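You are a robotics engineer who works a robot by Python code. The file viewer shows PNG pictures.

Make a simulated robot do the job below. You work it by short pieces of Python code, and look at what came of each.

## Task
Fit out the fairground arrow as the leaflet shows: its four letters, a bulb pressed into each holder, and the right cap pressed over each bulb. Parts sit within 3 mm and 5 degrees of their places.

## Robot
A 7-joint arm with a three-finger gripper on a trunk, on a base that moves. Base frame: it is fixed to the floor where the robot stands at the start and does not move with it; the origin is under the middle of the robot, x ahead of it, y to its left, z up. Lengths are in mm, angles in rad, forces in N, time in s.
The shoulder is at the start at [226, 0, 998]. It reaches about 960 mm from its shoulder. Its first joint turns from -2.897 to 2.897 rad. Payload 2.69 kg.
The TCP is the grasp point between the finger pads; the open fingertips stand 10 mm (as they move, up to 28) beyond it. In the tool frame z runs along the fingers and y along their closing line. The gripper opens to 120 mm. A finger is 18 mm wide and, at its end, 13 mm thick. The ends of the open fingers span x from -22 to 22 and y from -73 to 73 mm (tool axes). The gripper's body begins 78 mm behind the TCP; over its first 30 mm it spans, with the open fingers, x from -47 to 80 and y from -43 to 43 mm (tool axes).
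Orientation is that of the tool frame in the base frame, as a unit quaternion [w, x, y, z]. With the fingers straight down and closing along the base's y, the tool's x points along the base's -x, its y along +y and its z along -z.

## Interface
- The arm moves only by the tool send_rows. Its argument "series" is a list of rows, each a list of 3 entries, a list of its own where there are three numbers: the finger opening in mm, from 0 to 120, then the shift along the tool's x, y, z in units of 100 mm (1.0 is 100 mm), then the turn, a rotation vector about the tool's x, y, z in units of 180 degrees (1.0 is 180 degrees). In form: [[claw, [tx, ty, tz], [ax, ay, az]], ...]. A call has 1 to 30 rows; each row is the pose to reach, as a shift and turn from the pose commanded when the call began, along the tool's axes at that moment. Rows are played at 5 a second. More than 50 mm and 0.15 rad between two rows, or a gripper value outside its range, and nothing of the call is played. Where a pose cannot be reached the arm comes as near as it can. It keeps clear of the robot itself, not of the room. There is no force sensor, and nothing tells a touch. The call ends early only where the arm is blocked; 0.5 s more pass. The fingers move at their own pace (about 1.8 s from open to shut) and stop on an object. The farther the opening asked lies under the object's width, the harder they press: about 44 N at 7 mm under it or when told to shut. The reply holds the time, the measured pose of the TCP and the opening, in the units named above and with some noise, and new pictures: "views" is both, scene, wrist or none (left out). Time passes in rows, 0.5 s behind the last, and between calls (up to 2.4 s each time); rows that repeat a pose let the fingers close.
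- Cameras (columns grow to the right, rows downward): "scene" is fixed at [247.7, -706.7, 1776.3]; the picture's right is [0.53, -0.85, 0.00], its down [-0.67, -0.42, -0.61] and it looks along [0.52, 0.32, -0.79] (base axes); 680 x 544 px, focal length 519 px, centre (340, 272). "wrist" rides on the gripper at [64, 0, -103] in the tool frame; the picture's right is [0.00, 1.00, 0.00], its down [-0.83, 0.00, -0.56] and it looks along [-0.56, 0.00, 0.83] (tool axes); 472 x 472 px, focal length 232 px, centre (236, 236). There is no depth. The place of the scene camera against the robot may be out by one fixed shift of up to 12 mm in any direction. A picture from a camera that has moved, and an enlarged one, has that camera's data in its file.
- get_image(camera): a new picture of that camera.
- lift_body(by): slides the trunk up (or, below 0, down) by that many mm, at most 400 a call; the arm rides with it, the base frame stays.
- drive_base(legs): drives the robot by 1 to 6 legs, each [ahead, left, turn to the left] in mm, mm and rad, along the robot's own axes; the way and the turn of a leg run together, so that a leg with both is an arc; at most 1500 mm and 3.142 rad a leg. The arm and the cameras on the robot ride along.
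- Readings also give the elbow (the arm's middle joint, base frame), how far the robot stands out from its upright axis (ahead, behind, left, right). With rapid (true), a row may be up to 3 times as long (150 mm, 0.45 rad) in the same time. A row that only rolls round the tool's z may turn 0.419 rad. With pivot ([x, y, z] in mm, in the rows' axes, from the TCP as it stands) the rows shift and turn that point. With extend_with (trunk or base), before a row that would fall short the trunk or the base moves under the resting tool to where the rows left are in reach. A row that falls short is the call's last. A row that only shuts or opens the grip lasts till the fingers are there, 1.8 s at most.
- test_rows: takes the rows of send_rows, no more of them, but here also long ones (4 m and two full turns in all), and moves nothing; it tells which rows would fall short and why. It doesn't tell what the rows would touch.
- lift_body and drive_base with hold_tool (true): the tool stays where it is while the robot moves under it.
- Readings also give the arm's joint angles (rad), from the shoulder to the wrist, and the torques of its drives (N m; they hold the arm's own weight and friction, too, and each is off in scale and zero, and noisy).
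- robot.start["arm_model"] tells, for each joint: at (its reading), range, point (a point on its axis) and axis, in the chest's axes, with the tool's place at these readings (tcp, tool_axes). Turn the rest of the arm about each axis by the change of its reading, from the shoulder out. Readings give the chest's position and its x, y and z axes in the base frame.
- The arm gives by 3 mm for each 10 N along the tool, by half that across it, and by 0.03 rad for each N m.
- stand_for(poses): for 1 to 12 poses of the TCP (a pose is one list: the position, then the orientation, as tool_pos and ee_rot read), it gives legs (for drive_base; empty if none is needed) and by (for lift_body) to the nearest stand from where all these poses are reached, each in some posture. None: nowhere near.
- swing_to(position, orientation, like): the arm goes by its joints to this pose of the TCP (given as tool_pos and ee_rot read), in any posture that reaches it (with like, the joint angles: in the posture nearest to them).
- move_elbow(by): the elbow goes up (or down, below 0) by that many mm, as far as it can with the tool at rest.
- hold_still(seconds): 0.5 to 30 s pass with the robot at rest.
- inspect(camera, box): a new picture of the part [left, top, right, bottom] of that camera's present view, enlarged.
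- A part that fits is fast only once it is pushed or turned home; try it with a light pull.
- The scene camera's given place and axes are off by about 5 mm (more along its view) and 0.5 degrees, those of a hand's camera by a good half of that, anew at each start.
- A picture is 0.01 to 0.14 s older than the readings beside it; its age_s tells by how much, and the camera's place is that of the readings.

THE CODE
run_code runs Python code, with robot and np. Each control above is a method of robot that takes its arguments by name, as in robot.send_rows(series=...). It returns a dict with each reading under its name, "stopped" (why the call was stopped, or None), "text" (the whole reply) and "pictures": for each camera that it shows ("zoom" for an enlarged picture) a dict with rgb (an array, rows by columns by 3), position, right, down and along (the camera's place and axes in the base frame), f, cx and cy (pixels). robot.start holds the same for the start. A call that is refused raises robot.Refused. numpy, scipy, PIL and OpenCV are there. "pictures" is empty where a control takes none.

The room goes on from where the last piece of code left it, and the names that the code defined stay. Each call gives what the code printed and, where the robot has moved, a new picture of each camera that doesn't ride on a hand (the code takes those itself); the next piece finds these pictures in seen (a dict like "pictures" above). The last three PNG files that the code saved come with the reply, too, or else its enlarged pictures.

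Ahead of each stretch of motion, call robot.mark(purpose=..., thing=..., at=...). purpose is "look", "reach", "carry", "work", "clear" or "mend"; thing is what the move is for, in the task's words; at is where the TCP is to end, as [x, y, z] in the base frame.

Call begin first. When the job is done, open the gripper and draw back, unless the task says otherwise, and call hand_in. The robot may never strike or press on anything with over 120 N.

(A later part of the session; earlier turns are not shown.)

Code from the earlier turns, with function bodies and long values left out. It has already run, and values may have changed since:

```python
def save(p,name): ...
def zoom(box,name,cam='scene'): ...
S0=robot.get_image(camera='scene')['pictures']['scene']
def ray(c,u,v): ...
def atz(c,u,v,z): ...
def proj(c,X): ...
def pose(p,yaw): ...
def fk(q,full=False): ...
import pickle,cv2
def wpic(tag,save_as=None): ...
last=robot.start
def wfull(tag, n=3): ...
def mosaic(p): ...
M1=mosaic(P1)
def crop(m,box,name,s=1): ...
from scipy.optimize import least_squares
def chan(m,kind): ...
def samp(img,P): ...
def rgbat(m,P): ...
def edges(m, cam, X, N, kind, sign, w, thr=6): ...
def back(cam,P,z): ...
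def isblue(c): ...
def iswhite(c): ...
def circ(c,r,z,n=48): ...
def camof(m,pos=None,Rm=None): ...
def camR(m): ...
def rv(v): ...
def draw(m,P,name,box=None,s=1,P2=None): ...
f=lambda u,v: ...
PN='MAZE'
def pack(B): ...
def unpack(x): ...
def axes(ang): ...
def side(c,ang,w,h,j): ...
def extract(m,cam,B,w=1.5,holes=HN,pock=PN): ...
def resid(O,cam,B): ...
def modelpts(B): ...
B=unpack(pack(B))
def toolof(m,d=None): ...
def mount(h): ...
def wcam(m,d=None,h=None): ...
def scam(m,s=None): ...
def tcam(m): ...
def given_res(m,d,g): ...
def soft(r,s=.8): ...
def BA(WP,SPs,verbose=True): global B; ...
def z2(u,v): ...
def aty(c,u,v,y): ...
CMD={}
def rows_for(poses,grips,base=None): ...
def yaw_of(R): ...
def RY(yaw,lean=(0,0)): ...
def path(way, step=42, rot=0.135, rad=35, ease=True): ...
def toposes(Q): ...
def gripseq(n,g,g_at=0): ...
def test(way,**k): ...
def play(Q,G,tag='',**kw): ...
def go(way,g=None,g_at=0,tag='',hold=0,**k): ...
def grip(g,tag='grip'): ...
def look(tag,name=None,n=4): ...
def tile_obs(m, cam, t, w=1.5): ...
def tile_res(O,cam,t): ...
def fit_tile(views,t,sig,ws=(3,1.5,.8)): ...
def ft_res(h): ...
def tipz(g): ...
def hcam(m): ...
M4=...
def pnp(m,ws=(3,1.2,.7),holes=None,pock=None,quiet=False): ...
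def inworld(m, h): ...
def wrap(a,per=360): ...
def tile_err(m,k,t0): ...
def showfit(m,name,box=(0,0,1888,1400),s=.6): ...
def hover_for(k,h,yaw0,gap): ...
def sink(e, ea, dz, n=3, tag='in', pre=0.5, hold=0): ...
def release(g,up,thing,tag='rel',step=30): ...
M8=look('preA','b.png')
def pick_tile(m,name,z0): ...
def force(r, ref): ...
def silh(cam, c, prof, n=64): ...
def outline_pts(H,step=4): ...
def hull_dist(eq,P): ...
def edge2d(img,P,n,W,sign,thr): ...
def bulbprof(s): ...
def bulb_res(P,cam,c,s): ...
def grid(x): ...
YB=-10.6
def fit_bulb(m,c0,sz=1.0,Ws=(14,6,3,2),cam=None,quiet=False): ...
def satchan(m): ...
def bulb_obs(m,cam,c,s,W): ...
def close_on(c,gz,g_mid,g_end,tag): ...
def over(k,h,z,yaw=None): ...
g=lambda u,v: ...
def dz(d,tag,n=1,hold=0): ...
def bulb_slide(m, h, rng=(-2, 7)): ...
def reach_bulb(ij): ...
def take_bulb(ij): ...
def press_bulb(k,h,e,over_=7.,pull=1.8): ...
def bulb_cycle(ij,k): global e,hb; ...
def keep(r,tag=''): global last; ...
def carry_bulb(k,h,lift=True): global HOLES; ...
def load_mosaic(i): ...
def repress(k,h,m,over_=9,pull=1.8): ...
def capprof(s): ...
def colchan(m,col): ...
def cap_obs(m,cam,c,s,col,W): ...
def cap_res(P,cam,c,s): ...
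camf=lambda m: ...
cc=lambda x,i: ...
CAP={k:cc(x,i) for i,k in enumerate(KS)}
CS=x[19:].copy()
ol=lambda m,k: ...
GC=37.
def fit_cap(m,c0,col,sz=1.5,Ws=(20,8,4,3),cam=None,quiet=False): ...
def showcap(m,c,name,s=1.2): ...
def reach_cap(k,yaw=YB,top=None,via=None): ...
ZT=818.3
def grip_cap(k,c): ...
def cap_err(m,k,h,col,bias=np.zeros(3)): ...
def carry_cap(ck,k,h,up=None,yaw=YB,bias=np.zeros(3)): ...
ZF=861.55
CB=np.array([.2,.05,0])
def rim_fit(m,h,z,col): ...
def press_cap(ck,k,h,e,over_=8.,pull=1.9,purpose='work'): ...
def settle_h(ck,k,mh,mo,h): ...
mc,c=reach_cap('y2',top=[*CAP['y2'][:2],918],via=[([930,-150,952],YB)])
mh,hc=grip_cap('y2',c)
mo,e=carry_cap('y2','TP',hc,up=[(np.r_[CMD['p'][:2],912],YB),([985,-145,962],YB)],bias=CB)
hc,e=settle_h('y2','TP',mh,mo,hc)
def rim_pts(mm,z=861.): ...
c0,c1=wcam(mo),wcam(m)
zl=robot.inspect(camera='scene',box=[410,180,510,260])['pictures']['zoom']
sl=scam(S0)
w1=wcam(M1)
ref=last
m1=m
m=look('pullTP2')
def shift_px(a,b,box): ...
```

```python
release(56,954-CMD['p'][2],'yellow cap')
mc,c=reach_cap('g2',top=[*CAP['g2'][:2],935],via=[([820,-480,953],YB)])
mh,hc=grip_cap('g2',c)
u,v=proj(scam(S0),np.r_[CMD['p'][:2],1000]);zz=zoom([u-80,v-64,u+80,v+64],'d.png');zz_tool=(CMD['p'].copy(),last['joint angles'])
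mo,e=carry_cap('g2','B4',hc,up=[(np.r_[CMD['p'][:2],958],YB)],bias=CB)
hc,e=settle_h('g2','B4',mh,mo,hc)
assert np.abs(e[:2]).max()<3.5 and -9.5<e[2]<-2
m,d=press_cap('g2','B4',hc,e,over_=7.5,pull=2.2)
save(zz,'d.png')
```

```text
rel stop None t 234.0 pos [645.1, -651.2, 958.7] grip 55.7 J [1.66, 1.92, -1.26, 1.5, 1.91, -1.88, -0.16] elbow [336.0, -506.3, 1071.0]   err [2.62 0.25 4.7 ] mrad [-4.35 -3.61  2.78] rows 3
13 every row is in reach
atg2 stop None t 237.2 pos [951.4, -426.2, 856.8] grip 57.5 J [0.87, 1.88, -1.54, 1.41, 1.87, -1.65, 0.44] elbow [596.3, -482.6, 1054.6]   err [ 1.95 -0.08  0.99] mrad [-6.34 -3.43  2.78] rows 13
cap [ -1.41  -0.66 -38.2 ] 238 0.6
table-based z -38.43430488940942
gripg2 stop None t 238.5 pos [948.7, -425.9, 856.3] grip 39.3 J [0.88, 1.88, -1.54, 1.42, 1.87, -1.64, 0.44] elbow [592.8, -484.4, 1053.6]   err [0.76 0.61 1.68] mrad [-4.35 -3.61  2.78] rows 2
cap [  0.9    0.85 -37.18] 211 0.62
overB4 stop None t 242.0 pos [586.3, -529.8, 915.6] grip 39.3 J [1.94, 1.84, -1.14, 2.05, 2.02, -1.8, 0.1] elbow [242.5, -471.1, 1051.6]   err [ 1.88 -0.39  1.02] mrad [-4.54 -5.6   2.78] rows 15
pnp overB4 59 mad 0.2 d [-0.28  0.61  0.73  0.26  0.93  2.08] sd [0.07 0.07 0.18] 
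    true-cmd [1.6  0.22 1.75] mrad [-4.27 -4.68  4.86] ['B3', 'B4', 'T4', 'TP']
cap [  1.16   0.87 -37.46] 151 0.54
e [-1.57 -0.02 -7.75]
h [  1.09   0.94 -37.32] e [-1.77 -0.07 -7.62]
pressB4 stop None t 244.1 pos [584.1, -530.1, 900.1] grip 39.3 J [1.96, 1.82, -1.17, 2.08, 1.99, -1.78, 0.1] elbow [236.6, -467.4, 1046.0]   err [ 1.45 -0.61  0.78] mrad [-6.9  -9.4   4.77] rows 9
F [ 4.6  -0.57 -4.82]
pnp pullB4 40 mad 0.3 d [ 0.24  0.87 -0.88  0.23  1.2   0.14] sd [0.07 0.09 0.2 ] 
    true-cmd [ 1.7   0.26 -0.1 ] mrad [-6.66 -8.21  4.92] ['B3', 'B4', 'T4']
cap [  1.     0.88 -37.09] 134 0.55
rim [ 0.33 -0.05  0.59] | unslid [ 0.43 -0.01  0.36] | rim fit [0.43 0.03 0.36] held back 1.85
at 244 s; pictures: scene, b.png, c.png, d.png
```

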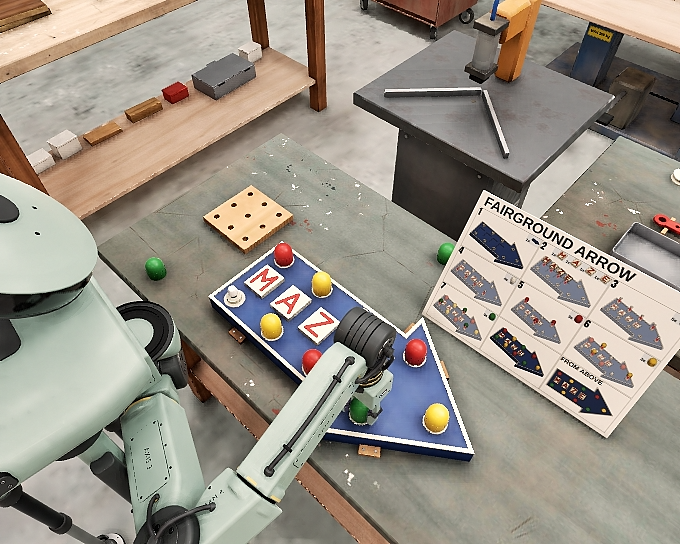

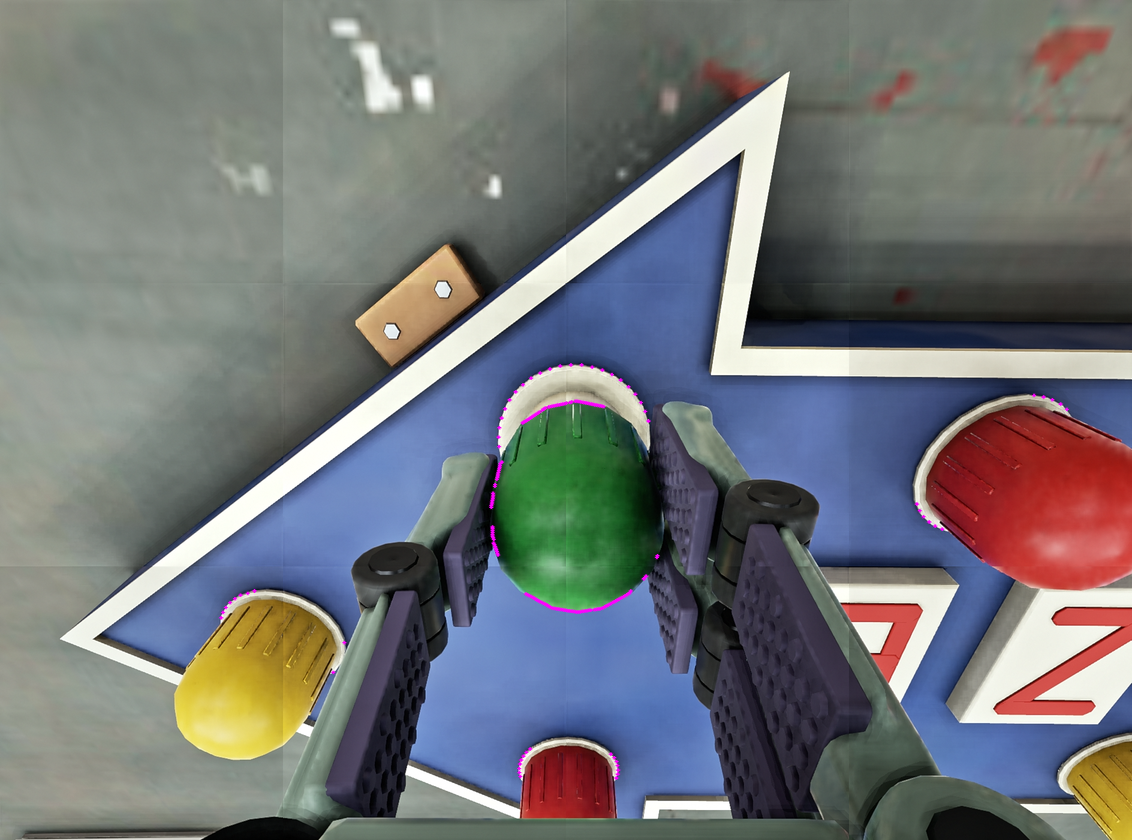

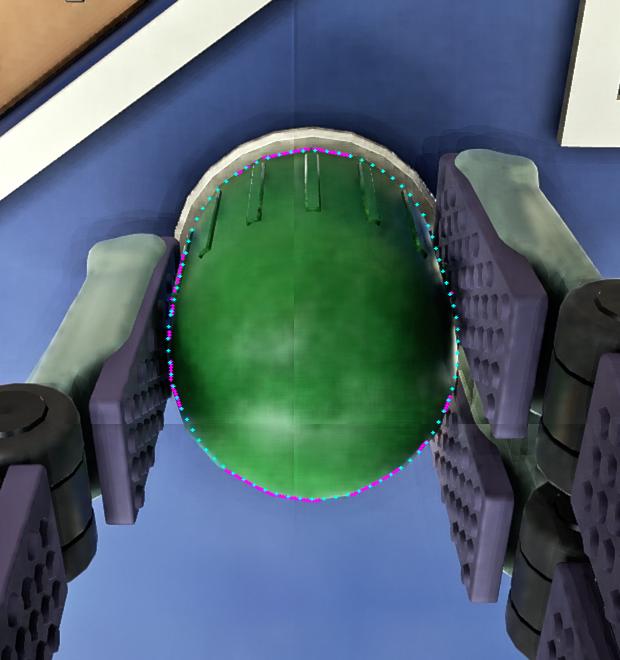

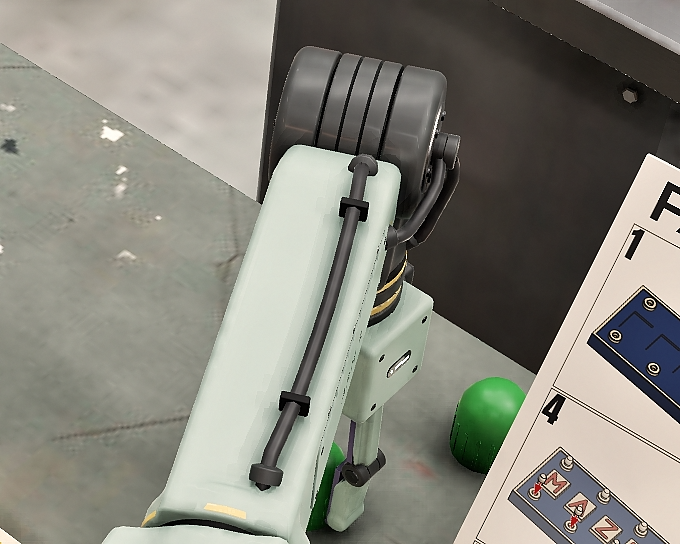

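```python
def atx(c,u,v,x):
    p,d=ray(c,u,v);return p+d*(x-p[0])/d[0]
tc=tcam(M4)
for n,(u,v),xs in[('knuckle',(301,578),(9,12,14)),('tip',(407,464),(7,9)),('link',(300,655),(7,9)),('link2',(262,800),(7,9))]:print(n,[atx(tc,u/.6,v/.6,x) for x in xs])
# the stand's side, from the wrist pictures near it
pnp(mc,quiet=True);crop(mc,(0,400,1100,1400),'a.png',1)
c8=wcam(M8);print(atz(c8,0/.6,470/.6,ZT),atz(c8,100/.6,635/.6,ZT))
c=fit_cap(mc,CAP['g3'],'g',sz=.3,cam=wcam(mc),Ws=(10,5,3));print(c,CAP['g3'])
nS=np.array([.145,.989,0]);S1=np.array([865.6,-517.2,ZT])
sc=scam(zz);P=np.array([proj(sc,S1+[.989*t,-.145*t,h]) for t,h in[(0,0),(50,86),(100,172),(152,262),(188,0)]]);print(P)
cm=wcam(mc);draw(mc,np.array([proj(cm,S1+[.989*t,-.145*t,0]) for t in np.arange(0,190,6)]),'b.png',(0,400,1100,1400),1)
```

```text
knuckle [array([  9.  , -47.07, -25.61]), array([ 12.  , -44.58, -29.87]), array([ 14.  , -42.92, -32.71])]
tip [array([  7.  , -41.92,  27.16]), array([  9.  , -40.5 ,  22.56])]
link [array([  7.  , -41.01, -42.52]), array([  9.  , -39.62, -44.66])]
link2 [array([  7.  , -35.84, -66.14]), array([  9.  , -34.64, -67.45])]
[ 973.42 -533.81  818.3 ] [1045.93 -547.62  818.3 ]
cap [1039.3  -493.06  818.26] 127 0.57
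[1039.3  -493.06  818.26] [1038.96 -492.82  818.31]
[[384.94 684.01]
 [464.56 524.01]
 [550.92 350.44]
 [649.12 152.7 ]
 [581.19 468.83]]
at 244 s; pictures: a.png, b.png
```

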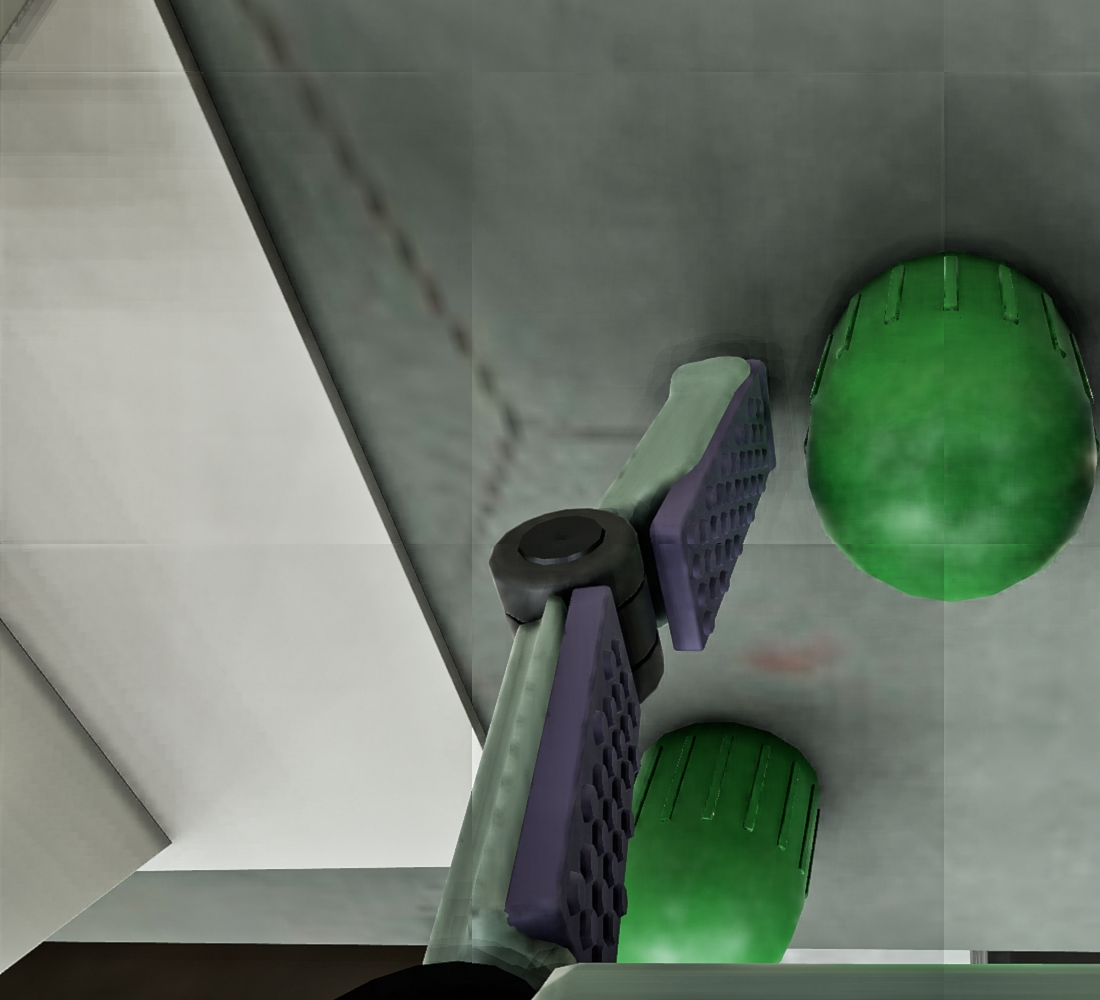

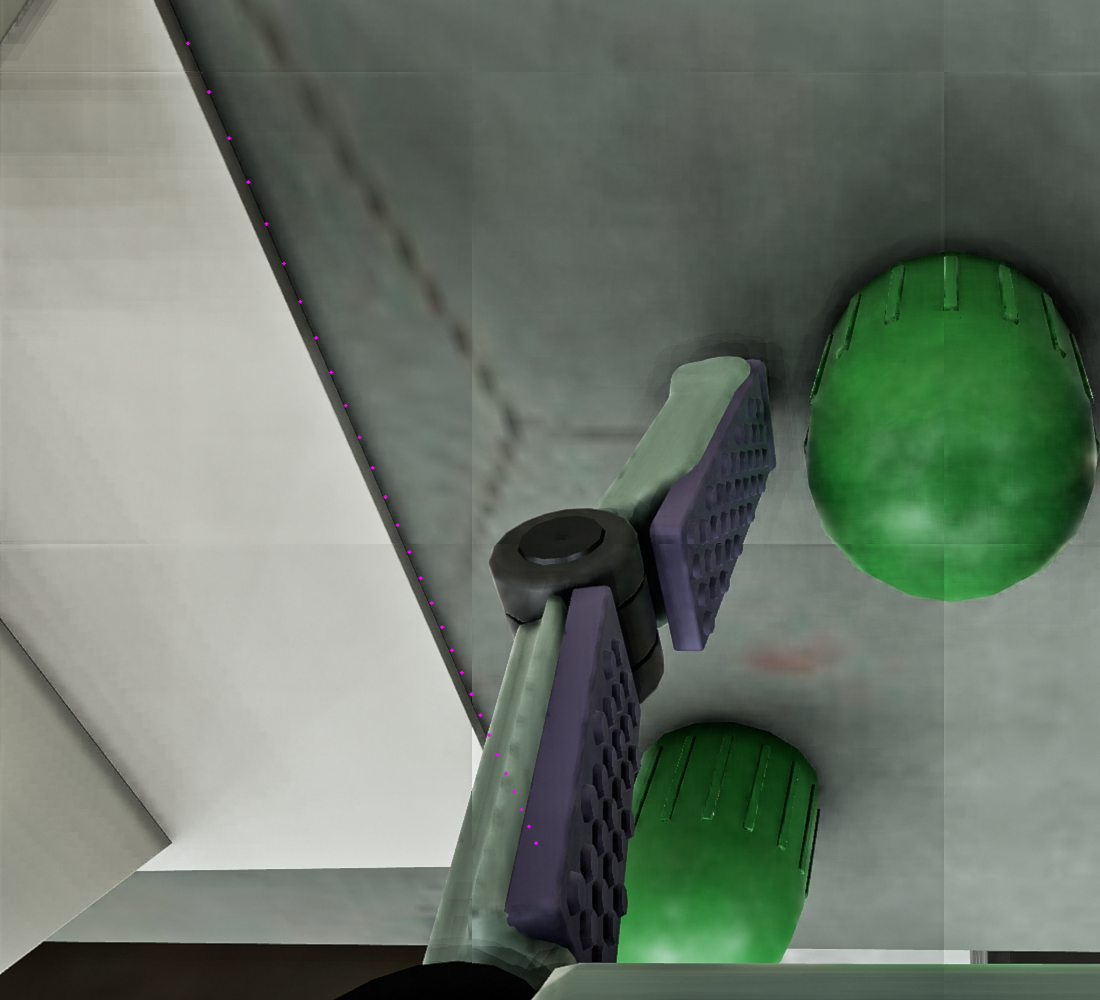

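```python
release(54,954-CMD['p'][2],'green cap')
CMD['p']=CMD['p']+[1.2,.2,1.2]
LN=6.;ln=np.array([-.989,.145])*LN;YG=-8.3;axu=-RY(YG,ln)[:,2];print(axu)
def g3_target(b): return b+[0,0,20.3*np.sin(np.radians(LN))]+37.5*axu
tgt=g3_target(CAP['g3'])-1.2*nS
way=[([880,-440,955],YB,(0,0)),([1000,-458,940],YG,ln),(tgt+58*axu,YG,ln),(tgt,YG,ln)]
Q=path(way,rad=35,step=38);print(Q);r=test(way,rad=35,step=38);assert 'every row' in r['text']
robot.mark(purpose='reach',thing='green cap',at=tgt.tolist())
go(way,rad=35,step=38,tag='atg3')
mc=look('atg3');pnp(mc,quiet=True);c=fit_cap(mc,CAP['g3'],'g',sz=1,cam=wcam(mc));p,R=toolof(mc)
dg=g3_target(c)-p;print('shift',dg)
draw(mc,mc['CP'],'a.png',(0,300,1888,1400),.6)
```

```text
rel stop None t 245.6 pos [582.3, -530.1, 956.1] grip 54.7 J [1.94, 1.89, -1.08, 1.97, 2.08, -1.86, 0.08] elbow [244.2, -467.9, 1069.9]   err [-0.35 -0.61  2.1 ] mrad [ 3.61 -4.35  4.77] rows 3
[0.02 0.1  0.99]
[[ 604.79 -522.98  955.19  -10.6     0.      0.  ]
 [ 639.69 -512.45  955.16  -10.6     0.      0.  ]
 [ 674.58 -501.93  955.14  -10.6     0.      0.  ]
 [ 709.48 -491.41  955.12  -10.6     0.      0.  ]
 [ 744.38 -480.89  955.09  -10.6     0.      0.  ]
 [ 779.28 -470.37  955.07  -10.6     0.      0.  ]
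 [ 814.18 -459.84  955.04  -10.6     0.      0.  ]
 [ 849.09 -449.35  955.01  -10.6    -0.      0.  ]
 [ 884.95 -443.55  953.61  -10.39   -0.55    0.08]
 [ 921.04 -446.16  949.87   -9.81   -2.03    0.3 ]
 [ 956.82 -451.52  945.4    -9.13   -3.8     0.56]
 [ 991.99 -458.57  939.28   -8.52   -5.36    0.79]
 [1022.6  -472.7   926.05   -8.3    -5.93    0.87]
 [1039.13 -485.51  897.51   -8.3    -5.93    0.87]
 [1039.55 -488.81  870.42   -8.3    -5.93    0.87]
 [1039.35 -490.13  857.73   -8.3    -5.93    0.87]]
16 every row is in reach
atg3 stop None t 249.3 pos [1039.5, -490.7, 858.2] grip 54.7 J [0.54, 1.86, -1.68, 0.78, 1.74, -1.7, 0.08] elbow [690.7, -415.1, 1036.8]   err [ 0.15 -0.57  0.47] mrad [ 2.08 -3.77  0.71] rows 16
cap [1038.73 -492.7   818.47] 236 0.52
shift [0.11 1.92 0.01]
at 249 s; pictures: scene, a.png
```

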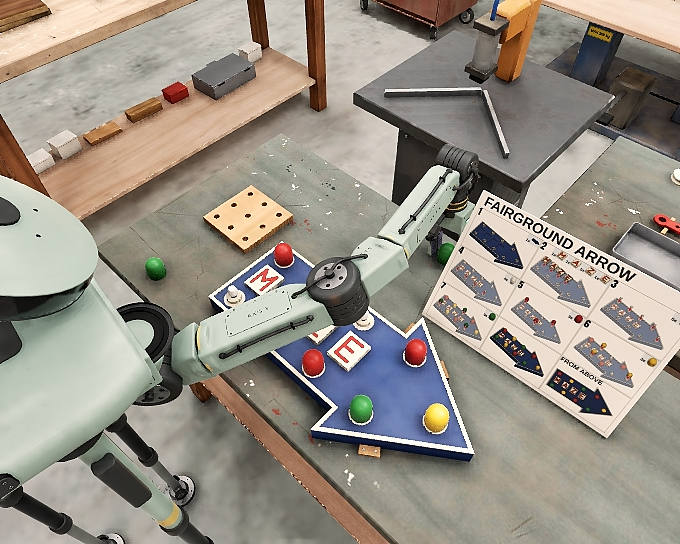

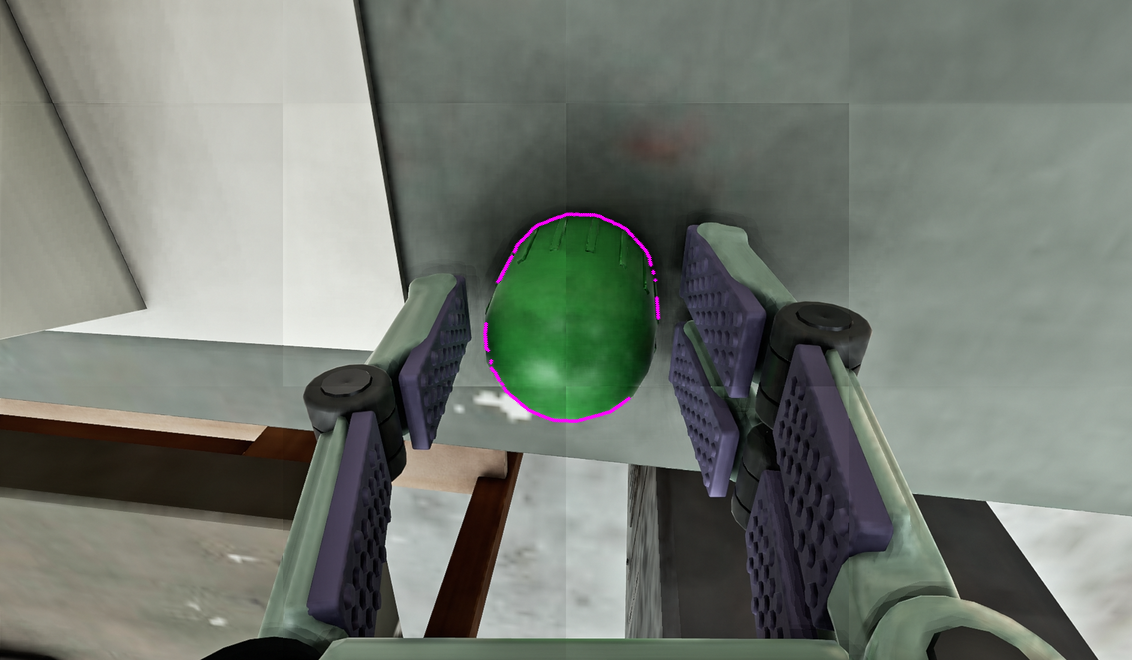

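```python
q=np.r_[CMD['p']+dg*[1,.8,1],CMD['yaw'],CMD['lean']];ref=last
play(np.array([q,q]),[49,33],'gripg3');print('F',force(last,ref))
mh=look('heldg3');hc=fit_cap(mh,[0,.2,-37.5],'g',sz=2,Ws=(14,5,3));showcap(mh,hc,'a.png')
def fit_cap_tilt(m,h,col):
    cam=hcam(m);P=m['CP']
    def f(x):
        Rt=rv(np.radians([x[3],x[4],0]));c=camof(m,Rt.T@(cam['position']-x[:3]),Rt.T@np.c_[cam['right'],cam['down'],cam['along']])
        return np.r_[soft(cap_res(P,c,np.zeros(3),CS),1.5)*.3,(x[2]-h[2])/1.5,x[3:]/6]
    x=least_squares(f,np.r_[h,0,0]).x;print('with tilt',x);return x
fit_cap_tilt(mh,hc,'g')
```

```text
gripg3 stop None t 250.6 pos [1039.2, -488.7, 858.1] grip 39.1 J [0.54, 1.86, -1.67, 0.78, 1.74, -1.7, 0.08] elbow [691.9, -416.4, 1036.5]   err [-0.27 -0.11  0.36] mrad [ 1.94 -5.66  2.81] rows 2
F [-0.77 -0.18  3.68]
cap [  0.48  -0.05 -38.62] 205 0.75
with tilt [  0.47   0.15 -38.29   0.64  -0.57]
at 251 s; pictures: scene, a.png
```

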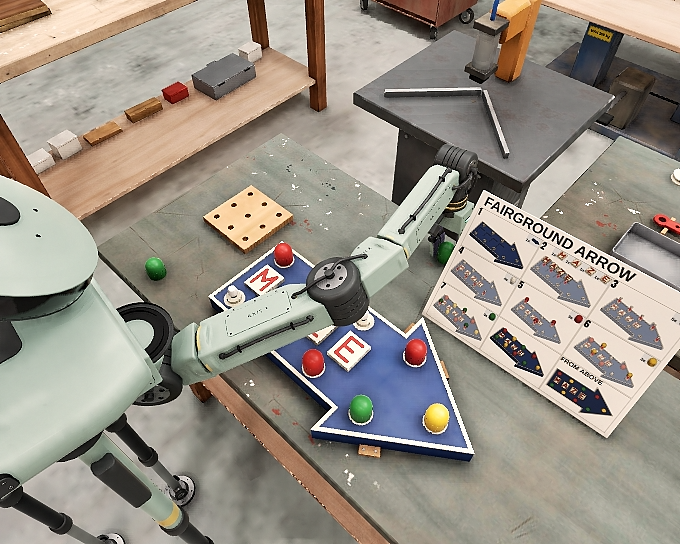

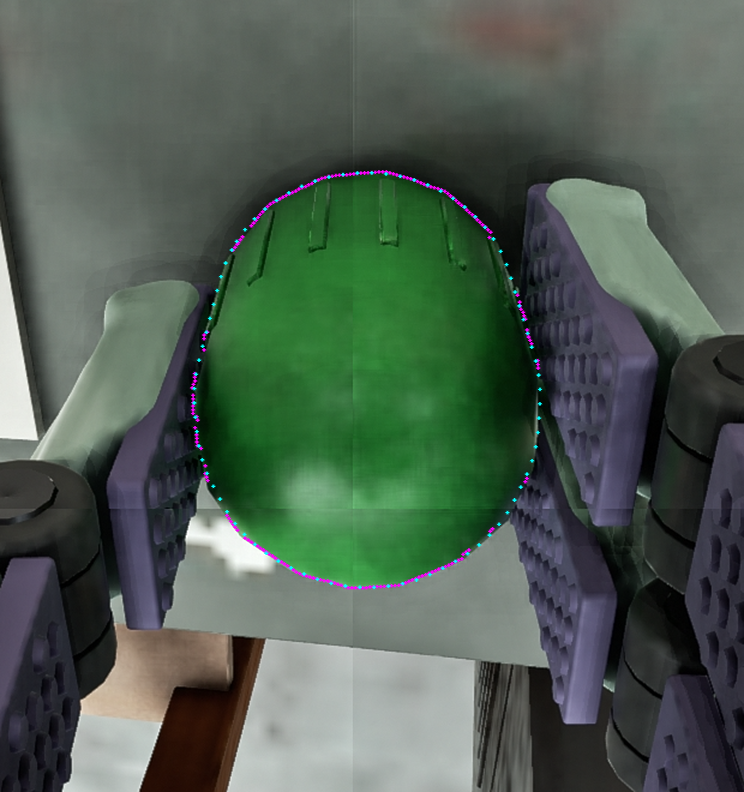

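```python
up=[(CMD['p']+45*axu+[0,4,0],YG,ln),([995,-445,945],YG,ln),([880,-432,963],YB,(0,0))]
mo,e=carry_cap('g3','T3',hc,up=up,bias=CB)
hc,e=settle_h('g3','T3',mh,mo,hc);fit_cap_tilt(mo,hc,'g')
assert np.abs(e[:2]).max()<3.5 and -9.5<e[2]<-2
m,d=press_cap('g3','T3',hc,e,over_=7.5,pull=2.2)
```

```text
overT3 stop None t 253.7 pos [759.7, -429.0, 915.4] grip 39.1 J [1.4, 1.9, -1.22, 1.95, 2.01, -1.75, 0.54] elbow [417.7, -521.0, 1068.9]   err [ 0.46  0.41 -0.62] mrad [-4.35 -3.61  0.79] rows 13
pnp overT3 50 mad 0.18 d [-0.5   1.03  0.8   1.45  0.84  0.25] sd [0.07 0.07 0.19] 
    true-cmd [-0.04  1.44  0.18] mrad [-2.9  -2.78  1.03] ['T2', 'T3', 'T4']
cap [  0.88   0.14 -39.1 ] 115 0.67
e [ 0.13 -1.28 -6.18]
h [  0.81   0.12 -38.86] e [-0.22 -1.38 -5.95]
with tilt [  0.88   0.4  -39.2    0.66   0.14]
pressT3 stop None t 255.8 pos [759.8, -429.8, 900.7] grip 39.1 J [1.41, 1.87, -1.23, 1.98, 1.99, -1.74, 0.54] elbow [414.3, -523.9, 1059.7]   err [ 0.78  1.   -1.73] mrad [-2.55 -5.79  0.79] rows 9
F [ 1.39  2.36 -4.02]
pnp pullT3 39 mad 0.21 d [-0.89  0.39 -0.53  1.86  0.03 -0.04] sd [0.06 0.08 0.18] 
    true-cmd [-0.11  1.39 -2.26] mrad [-0.69 -5.76  0.74] ['T2', 'T3', 'T4']
cap [  1.26  -0.13 -39.11] 105 0.84
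rim [ 0.65 -0.25 -0.48] | unslid [ 0.25  0.08 -0.23] | rim fit [ 0.43  0.06 -0.23] held back 2.44
at 256 s; pictures: scene, b.png, c.png
```

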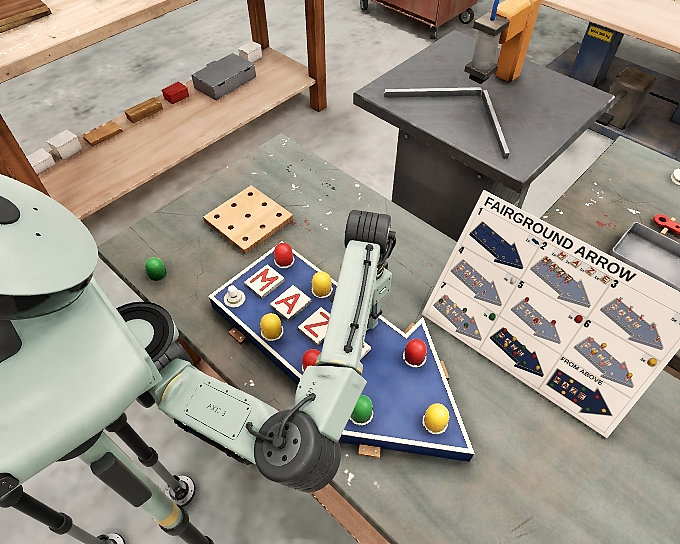

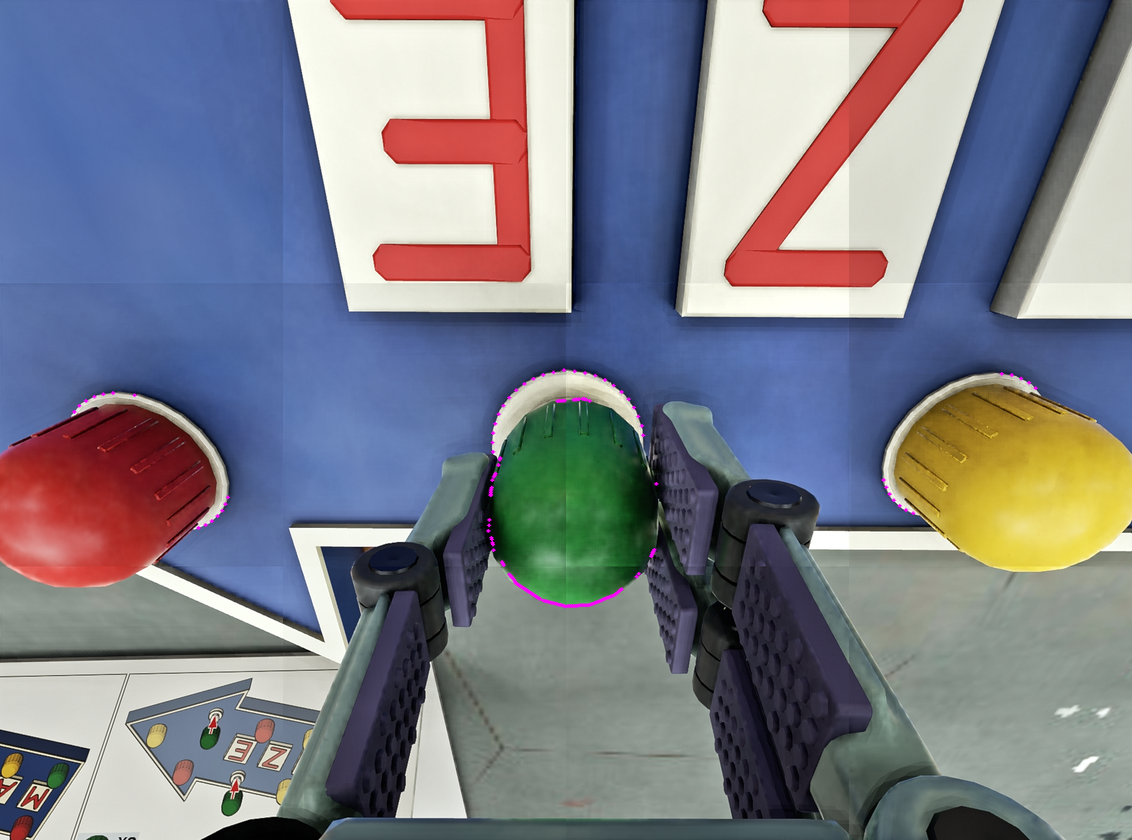

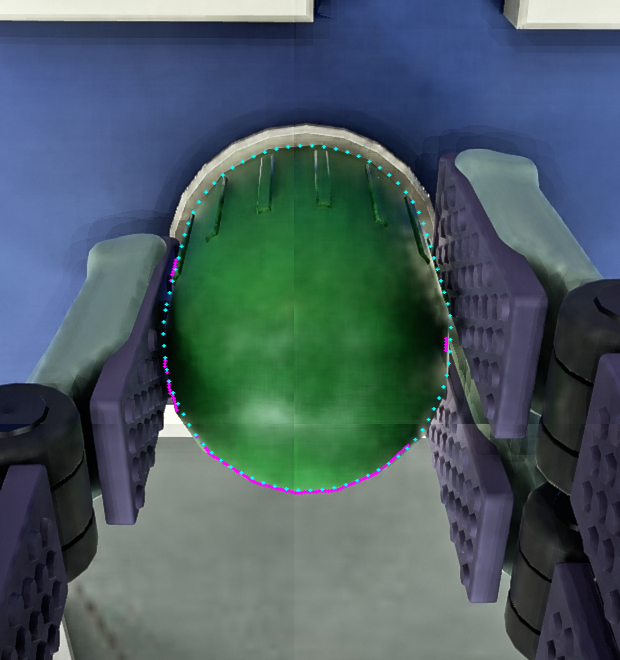

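```python
release(56,954-CMD['p'][2],'green cap')
mc,c=reach_cap('g1')
mh,hc=grip_cap('g1',c)
mo,e=carry_cap('g1','B1',hc,bias=CB)
hc,e=settle_h('g1','B1',mh,mo,hc)
assert np.abs(e[:2]).max()<3.5 and -9.5<e[2]<-2
```

```text
rel stop None t 257.3 pos [758.1, -430.9, 954.2] grip 56.1 J [1.4, 1.94, -1.15, 1.89, 2.06, -1.81, 0.52] elbow [419.6, -511.7, 1085.9]   err [-0.92 -0.1   0.2 ] mrad [-2.55 -5.79  0.79] rows 3
16 every row is in reach
atg1 stop None t 260.9 pos [640.1, 53.3, 854.2] grip 57.9 J [0.14, 1.92, -1.23, 2.33, 2.05, -1.56, 2.14] elbow [745.9, -291.6, 1079.3]   err [ 0.48 -1.09 -1.61] mrad [-2.18 -1.81  0.79] rows 16
cap [ -1.52   1.46 -35.21] 259 0.65
table-based z -35.1866439880863
gripg1 stop None t 262.1 pos [638.7, 55.0, 855.8] grip 37.9 J [0.13, 1.93, -1.23, 2.33, 2.06, -1.56, 2.15] elbow [747.2, -287.9, 1078.9]   err [ 0.3 -1.1 -1.8] mrad [-0.37 -3.98  0.79] rows 2
Traceback (most recent call last):
  File "code85", line 3, in <module>
    mh,hc=grip_cap('g1',c)
          ~~~~~~~~^^^^^^^^
  File "code67", line 3, in grip_cap
    close_on(c,GC,50,33,'grip'+k);assert 38<last['grip_width']<43
                                         ^^^^^^^^^^^^^^^^^^^^^^^^
AssertionError
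at 262 s; pictures: scene, a.png
```

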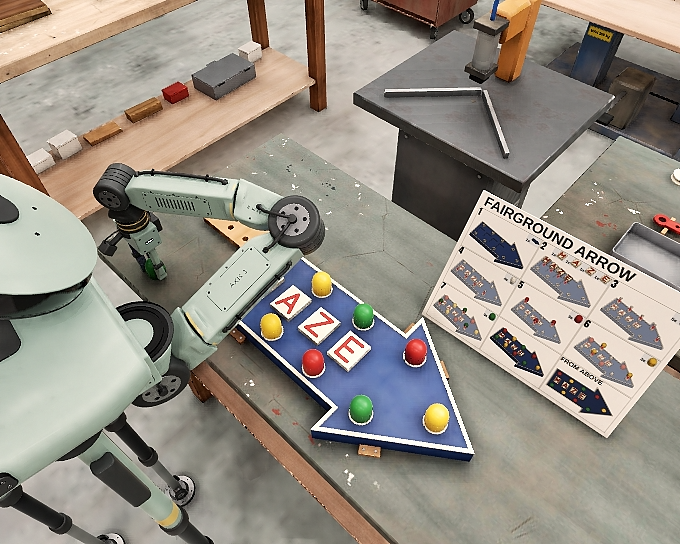

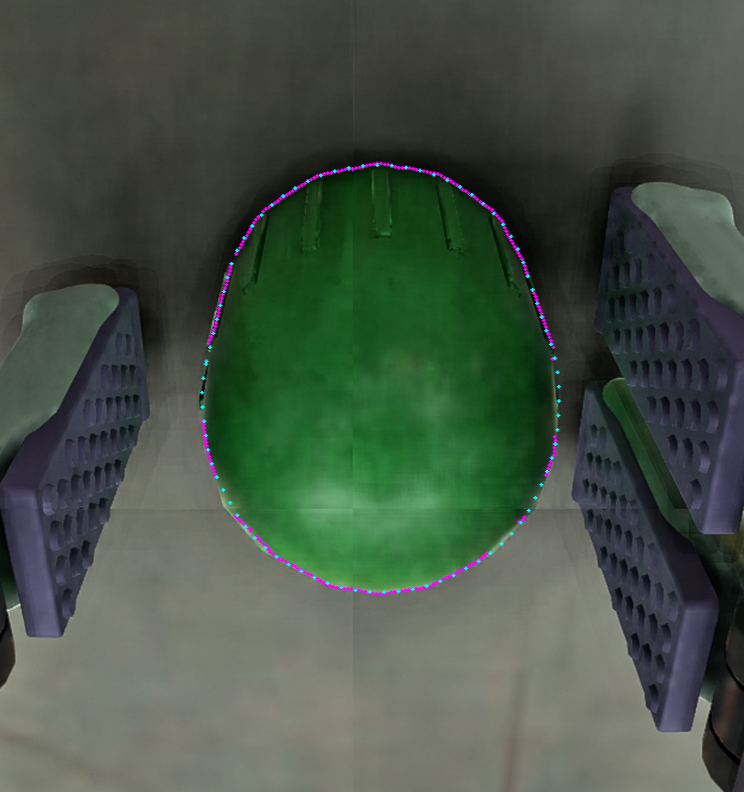

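```python
mh=look('heldg1');hc=fit_cap(mh,[0,.2,-GC],'g',sz=2,Ws=(14,5,3));showcap(mh,hc,'a.png');x=fit_cap_tilt(mh,hc,'g')
assert np.abs(hc-[0,0,-GC]).max()<2.5 and np.abs(x[3:]).max()<2.5
mo,e=carry_cap('g1','B1',hc,bias=CB)
hc,e=settle_h('g1','B1',mh,mo,hc)
```

```text
cap [  1.13   0.04 -36.39] 224 0.65
with tilt [  1.11   0.08 -36.21   0.13  -0.26]
overB1 stop None t 264.9 pos [659.8, -166.9, 911.6] grip 37.9 J [0.96, 1.82, -0.87, 2.45, 2.28, -1.78, 1.54] elbow [557.4, -501.1, 1048.4]   err [ 0.01 -0.06 -2.19] mrad [-0.18 -1.99  0.79] rows 12
pnp overB1 35 mad 0.17 d [-0.97 -0.4  -0.09 -0.51  0.69 -0.68] sd [0.09 0.08 0.2 ] 
    true-cmd [-0.97 -0.46 -2.28] mrad [-0.7  -1.3   0.11] ['B1', 'B2', 'T1']
cap [  1.53   0.05 -36.96] 144 0.67
e [ 1.12  0.53 -3.72]
h [  1.43   0.04 -36.68] e [ 0.83  0.59 -3.44]
at 265 s; pictures: scene, a.png, b.png
```

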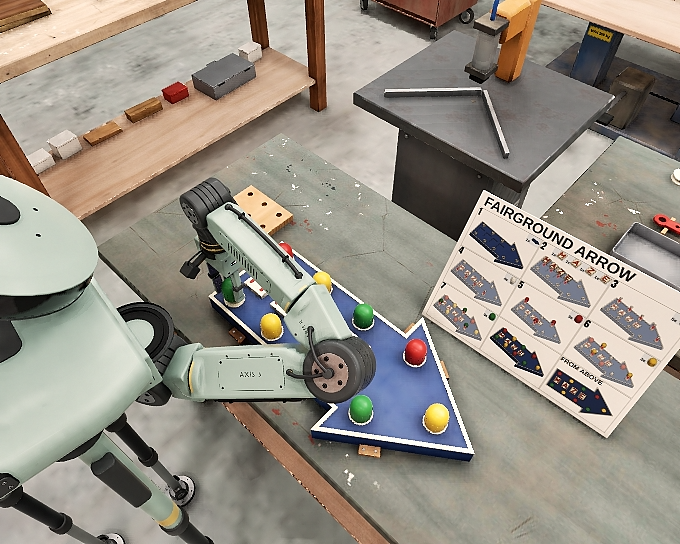

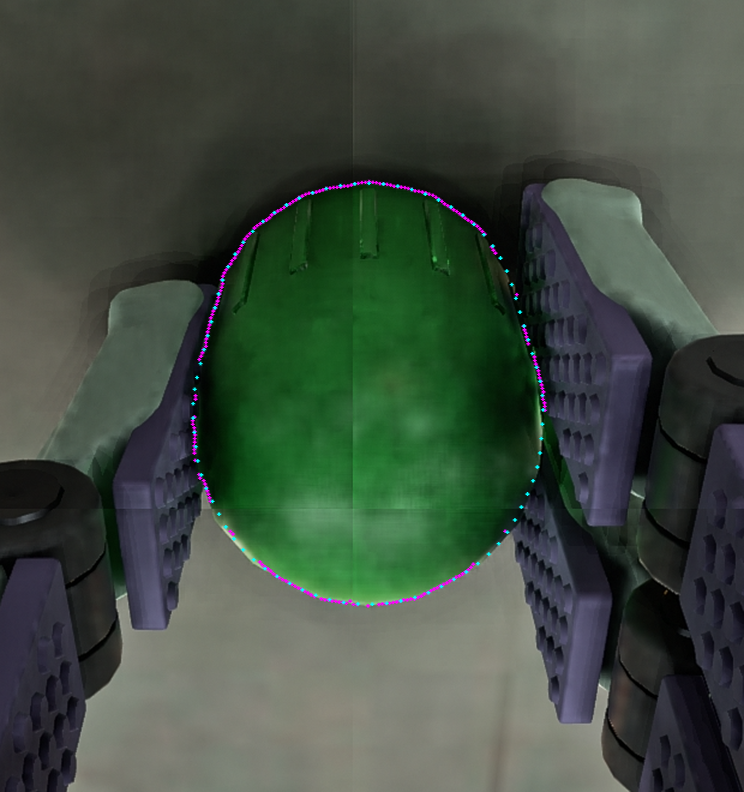

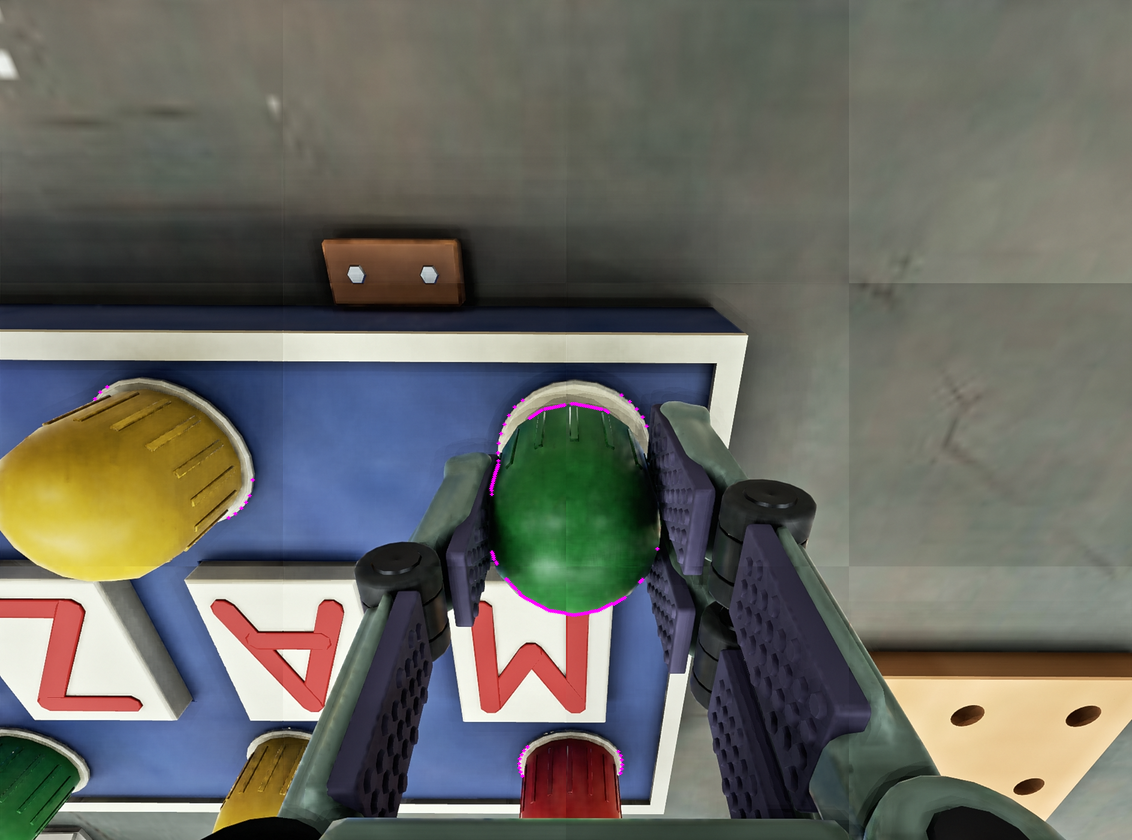

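```python
m,d=press_cap('g1','B1',hc,e,over_=7.5,pull=2.2)
```

```text
pressB1 stop None t 267.0 pos [659.4, -167.4, 898.3] grip 37.9 J [0.96, 1.8, -0.9, 2.48, 2.25, -1.76, 1.55] elbow [562.5, -502.9, 1044.5]   err [-1.22 -1.14 -4.4 ] mrad [-2.36 -3.8   0.79] rows 9
F [ 2.65 -1.65 -8.84]
pnp pullB1 23 mad 0.09 d [ 0.14  0.75  0.   -0.83 -1.24 -0.92] sd [0.11 0.14 0.19] 
    true-cmd [-1.08 -0.39 -4.4 ] mrad [-3.19 -5.03 -0.13] ['B2', 'T1']
cap [  1.52  -0.01 -36.8 ] 109 0.51
rim [ 0.29 -0.04 -0.03] | unslid [0.22 0.02 0.09] | rim fit [0.3  0.08 0.09] held back 2.12
at 267 s; pictures: scene, c.png
```

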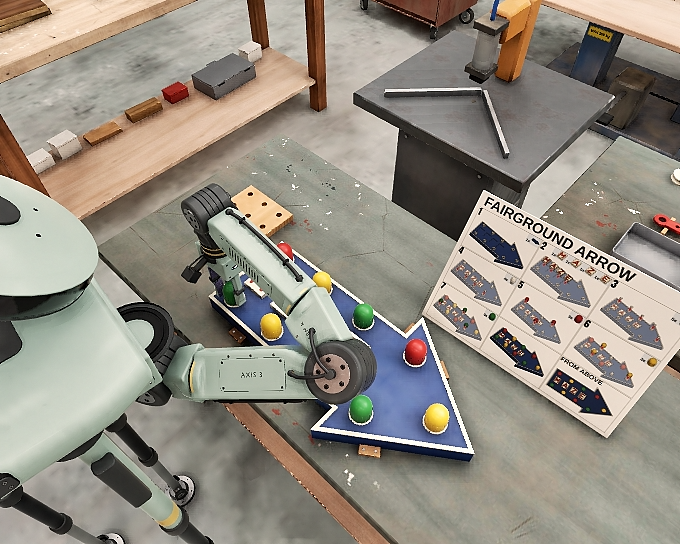

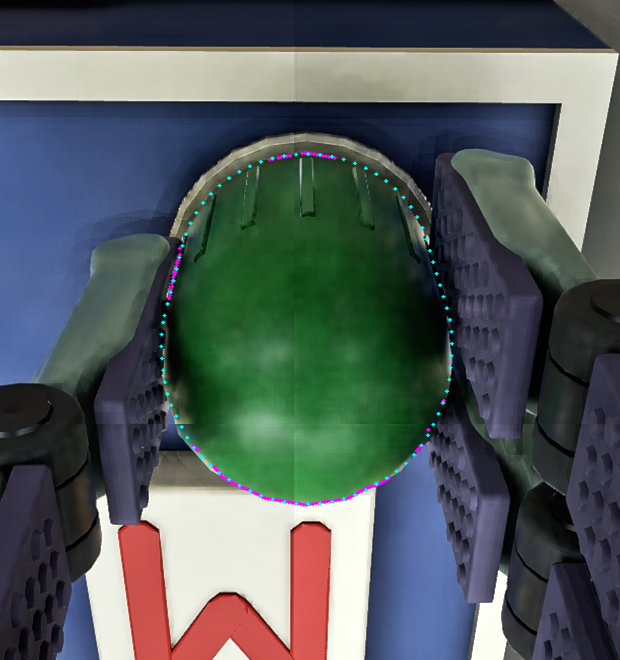

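```python
p0=CMD['p'].copy();end=np.array([620,120,1010.])
way=[(np.r_[p0[:2],975],YB),(end,YB)]
Q=path(way,rad=30,step=38);Q=np.vstack([np.r_[p0,CMD['yaw'],CMD['lean']],Q]);G=[56 if q[2]<950 else 110 for q in Q]
r=robot.test_rows(series=rows_for(toposes(Q),G));assert 'every row' in r['text'],r['text']
robot.mark(purpose='clear',thing='green cap',at=end.tolist())
play(Q,G,'away')
z1=zoom([200,228,380,372],'a.png');z2_=zoom([295,300,485,452],'b.png');z3=zoom([190,180,660,480],'c.png')
col={'T1':'r','T2':'y','T3':'g','T4':'r','TP':'y','B1':'g','B2':'y','B3':'r','B4':'g'}
for k,cl in col.items():
    z=z1 if k in('T1','T2','B1','B2') else z2_
    c=fit_cap(z,np.r_[B[k],ZF],cl,sz=.01,cam=scam(z),Ws=(6,3),quiet=True);print(k,cl,(c-np.r_[B[k],ZF])[:2],len(z['CP']))
for k in PN:
    z=z1 if k in 'MAZ' else z2_
    t,_=fit_tile([(z,scam(z))],[*B['p'+k],B['ang'],867.4,56,68,10.2],np.array([20,20,10,.01,.01,.01,.3]),ws=(1.5,.8));print(k,t[:2]-B['p'+k],round(t[2]-B['ang'],2))
```

```text
away stop None t 270.3 pos [616.8, 118.6, 1008.2] grip 110.0 J [-0.16, 2.04, -1.01, 1.94, 2.24, -1.86, 2.22] elbow [740.5, -195.9, 1122.5]   err [-3.2 -1.4 -1.8] mrad [-5.97  0.55 -3.19] rows 12
T1 r [ 0.7  -0.03] 88
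T2 y [0.44 0.35] 88
T3 g [0.45 0.27] 82
T4 r [ 0.59 -0.01] 94
TP y [0.72 0.11] 101
B1 g [0.98 0.58] 49
B2 y [0.89 0.61] 92
B3 r [0.82 0.28] 92
B4 g [0.72 0.31] 86
tile [ 730.63 -195.01  -10.82  867.4    56.     68.     10.76] [([(0, 0, 20), (1, 1, 20), (1, 0, 20), (2, 1, 14), (2, 0, 20), (3, 0, 20)], np.float64(0.15))]
M [0.97 0.22] -0.15
tile [ 714.88 -277.54  -10.55  867.4    56.     68.     10.63] [([(0, 0, 20), (1, 1, 20), (1, 0, 20), (2, 1, 9), (2, 0, 20), (3, 0, 20)], np.float64(0.13))]
A [0.86 0.03] 0.12
tile [ 699.2  -360.46  -10.78  867.4    56.     68.     10.32] [([(0, 0, 20), (1, 1, 20), (1, 0, 20), (2, 1, 20), (2, 0, 20), (3, 0, 20)], np.float64(0.29))]
Z [ 0.75 -0.42] -0.11
tile [ 682.94 -442.78  -10.74  867.4    56.     68.     10.  ] [([(0, 0, 20), (1, 1, 20), (1, 0, 20), (2, 1, 20), (2, 0, 20), (3, 0, 20)], np.float64(0.1))]
E [ 0.   -0.31] -0.07
at 270 s; pictures: scene, a.png, b.png, c.png
```

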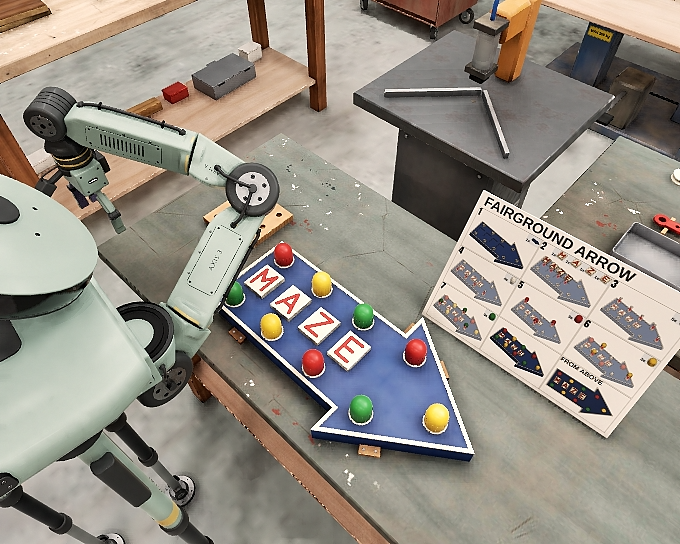

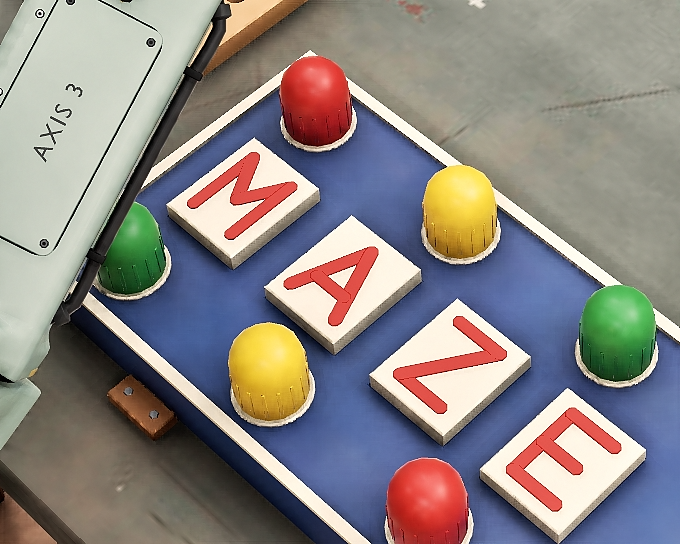

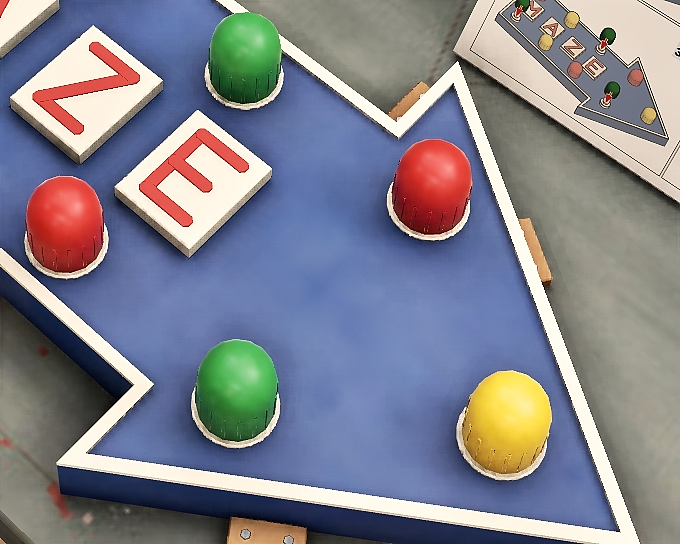

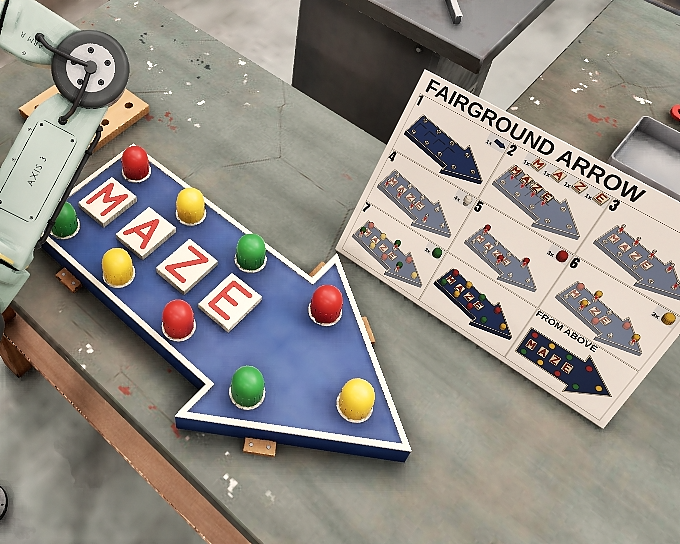

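Request:
hand_in()

```text
Handed in.
```

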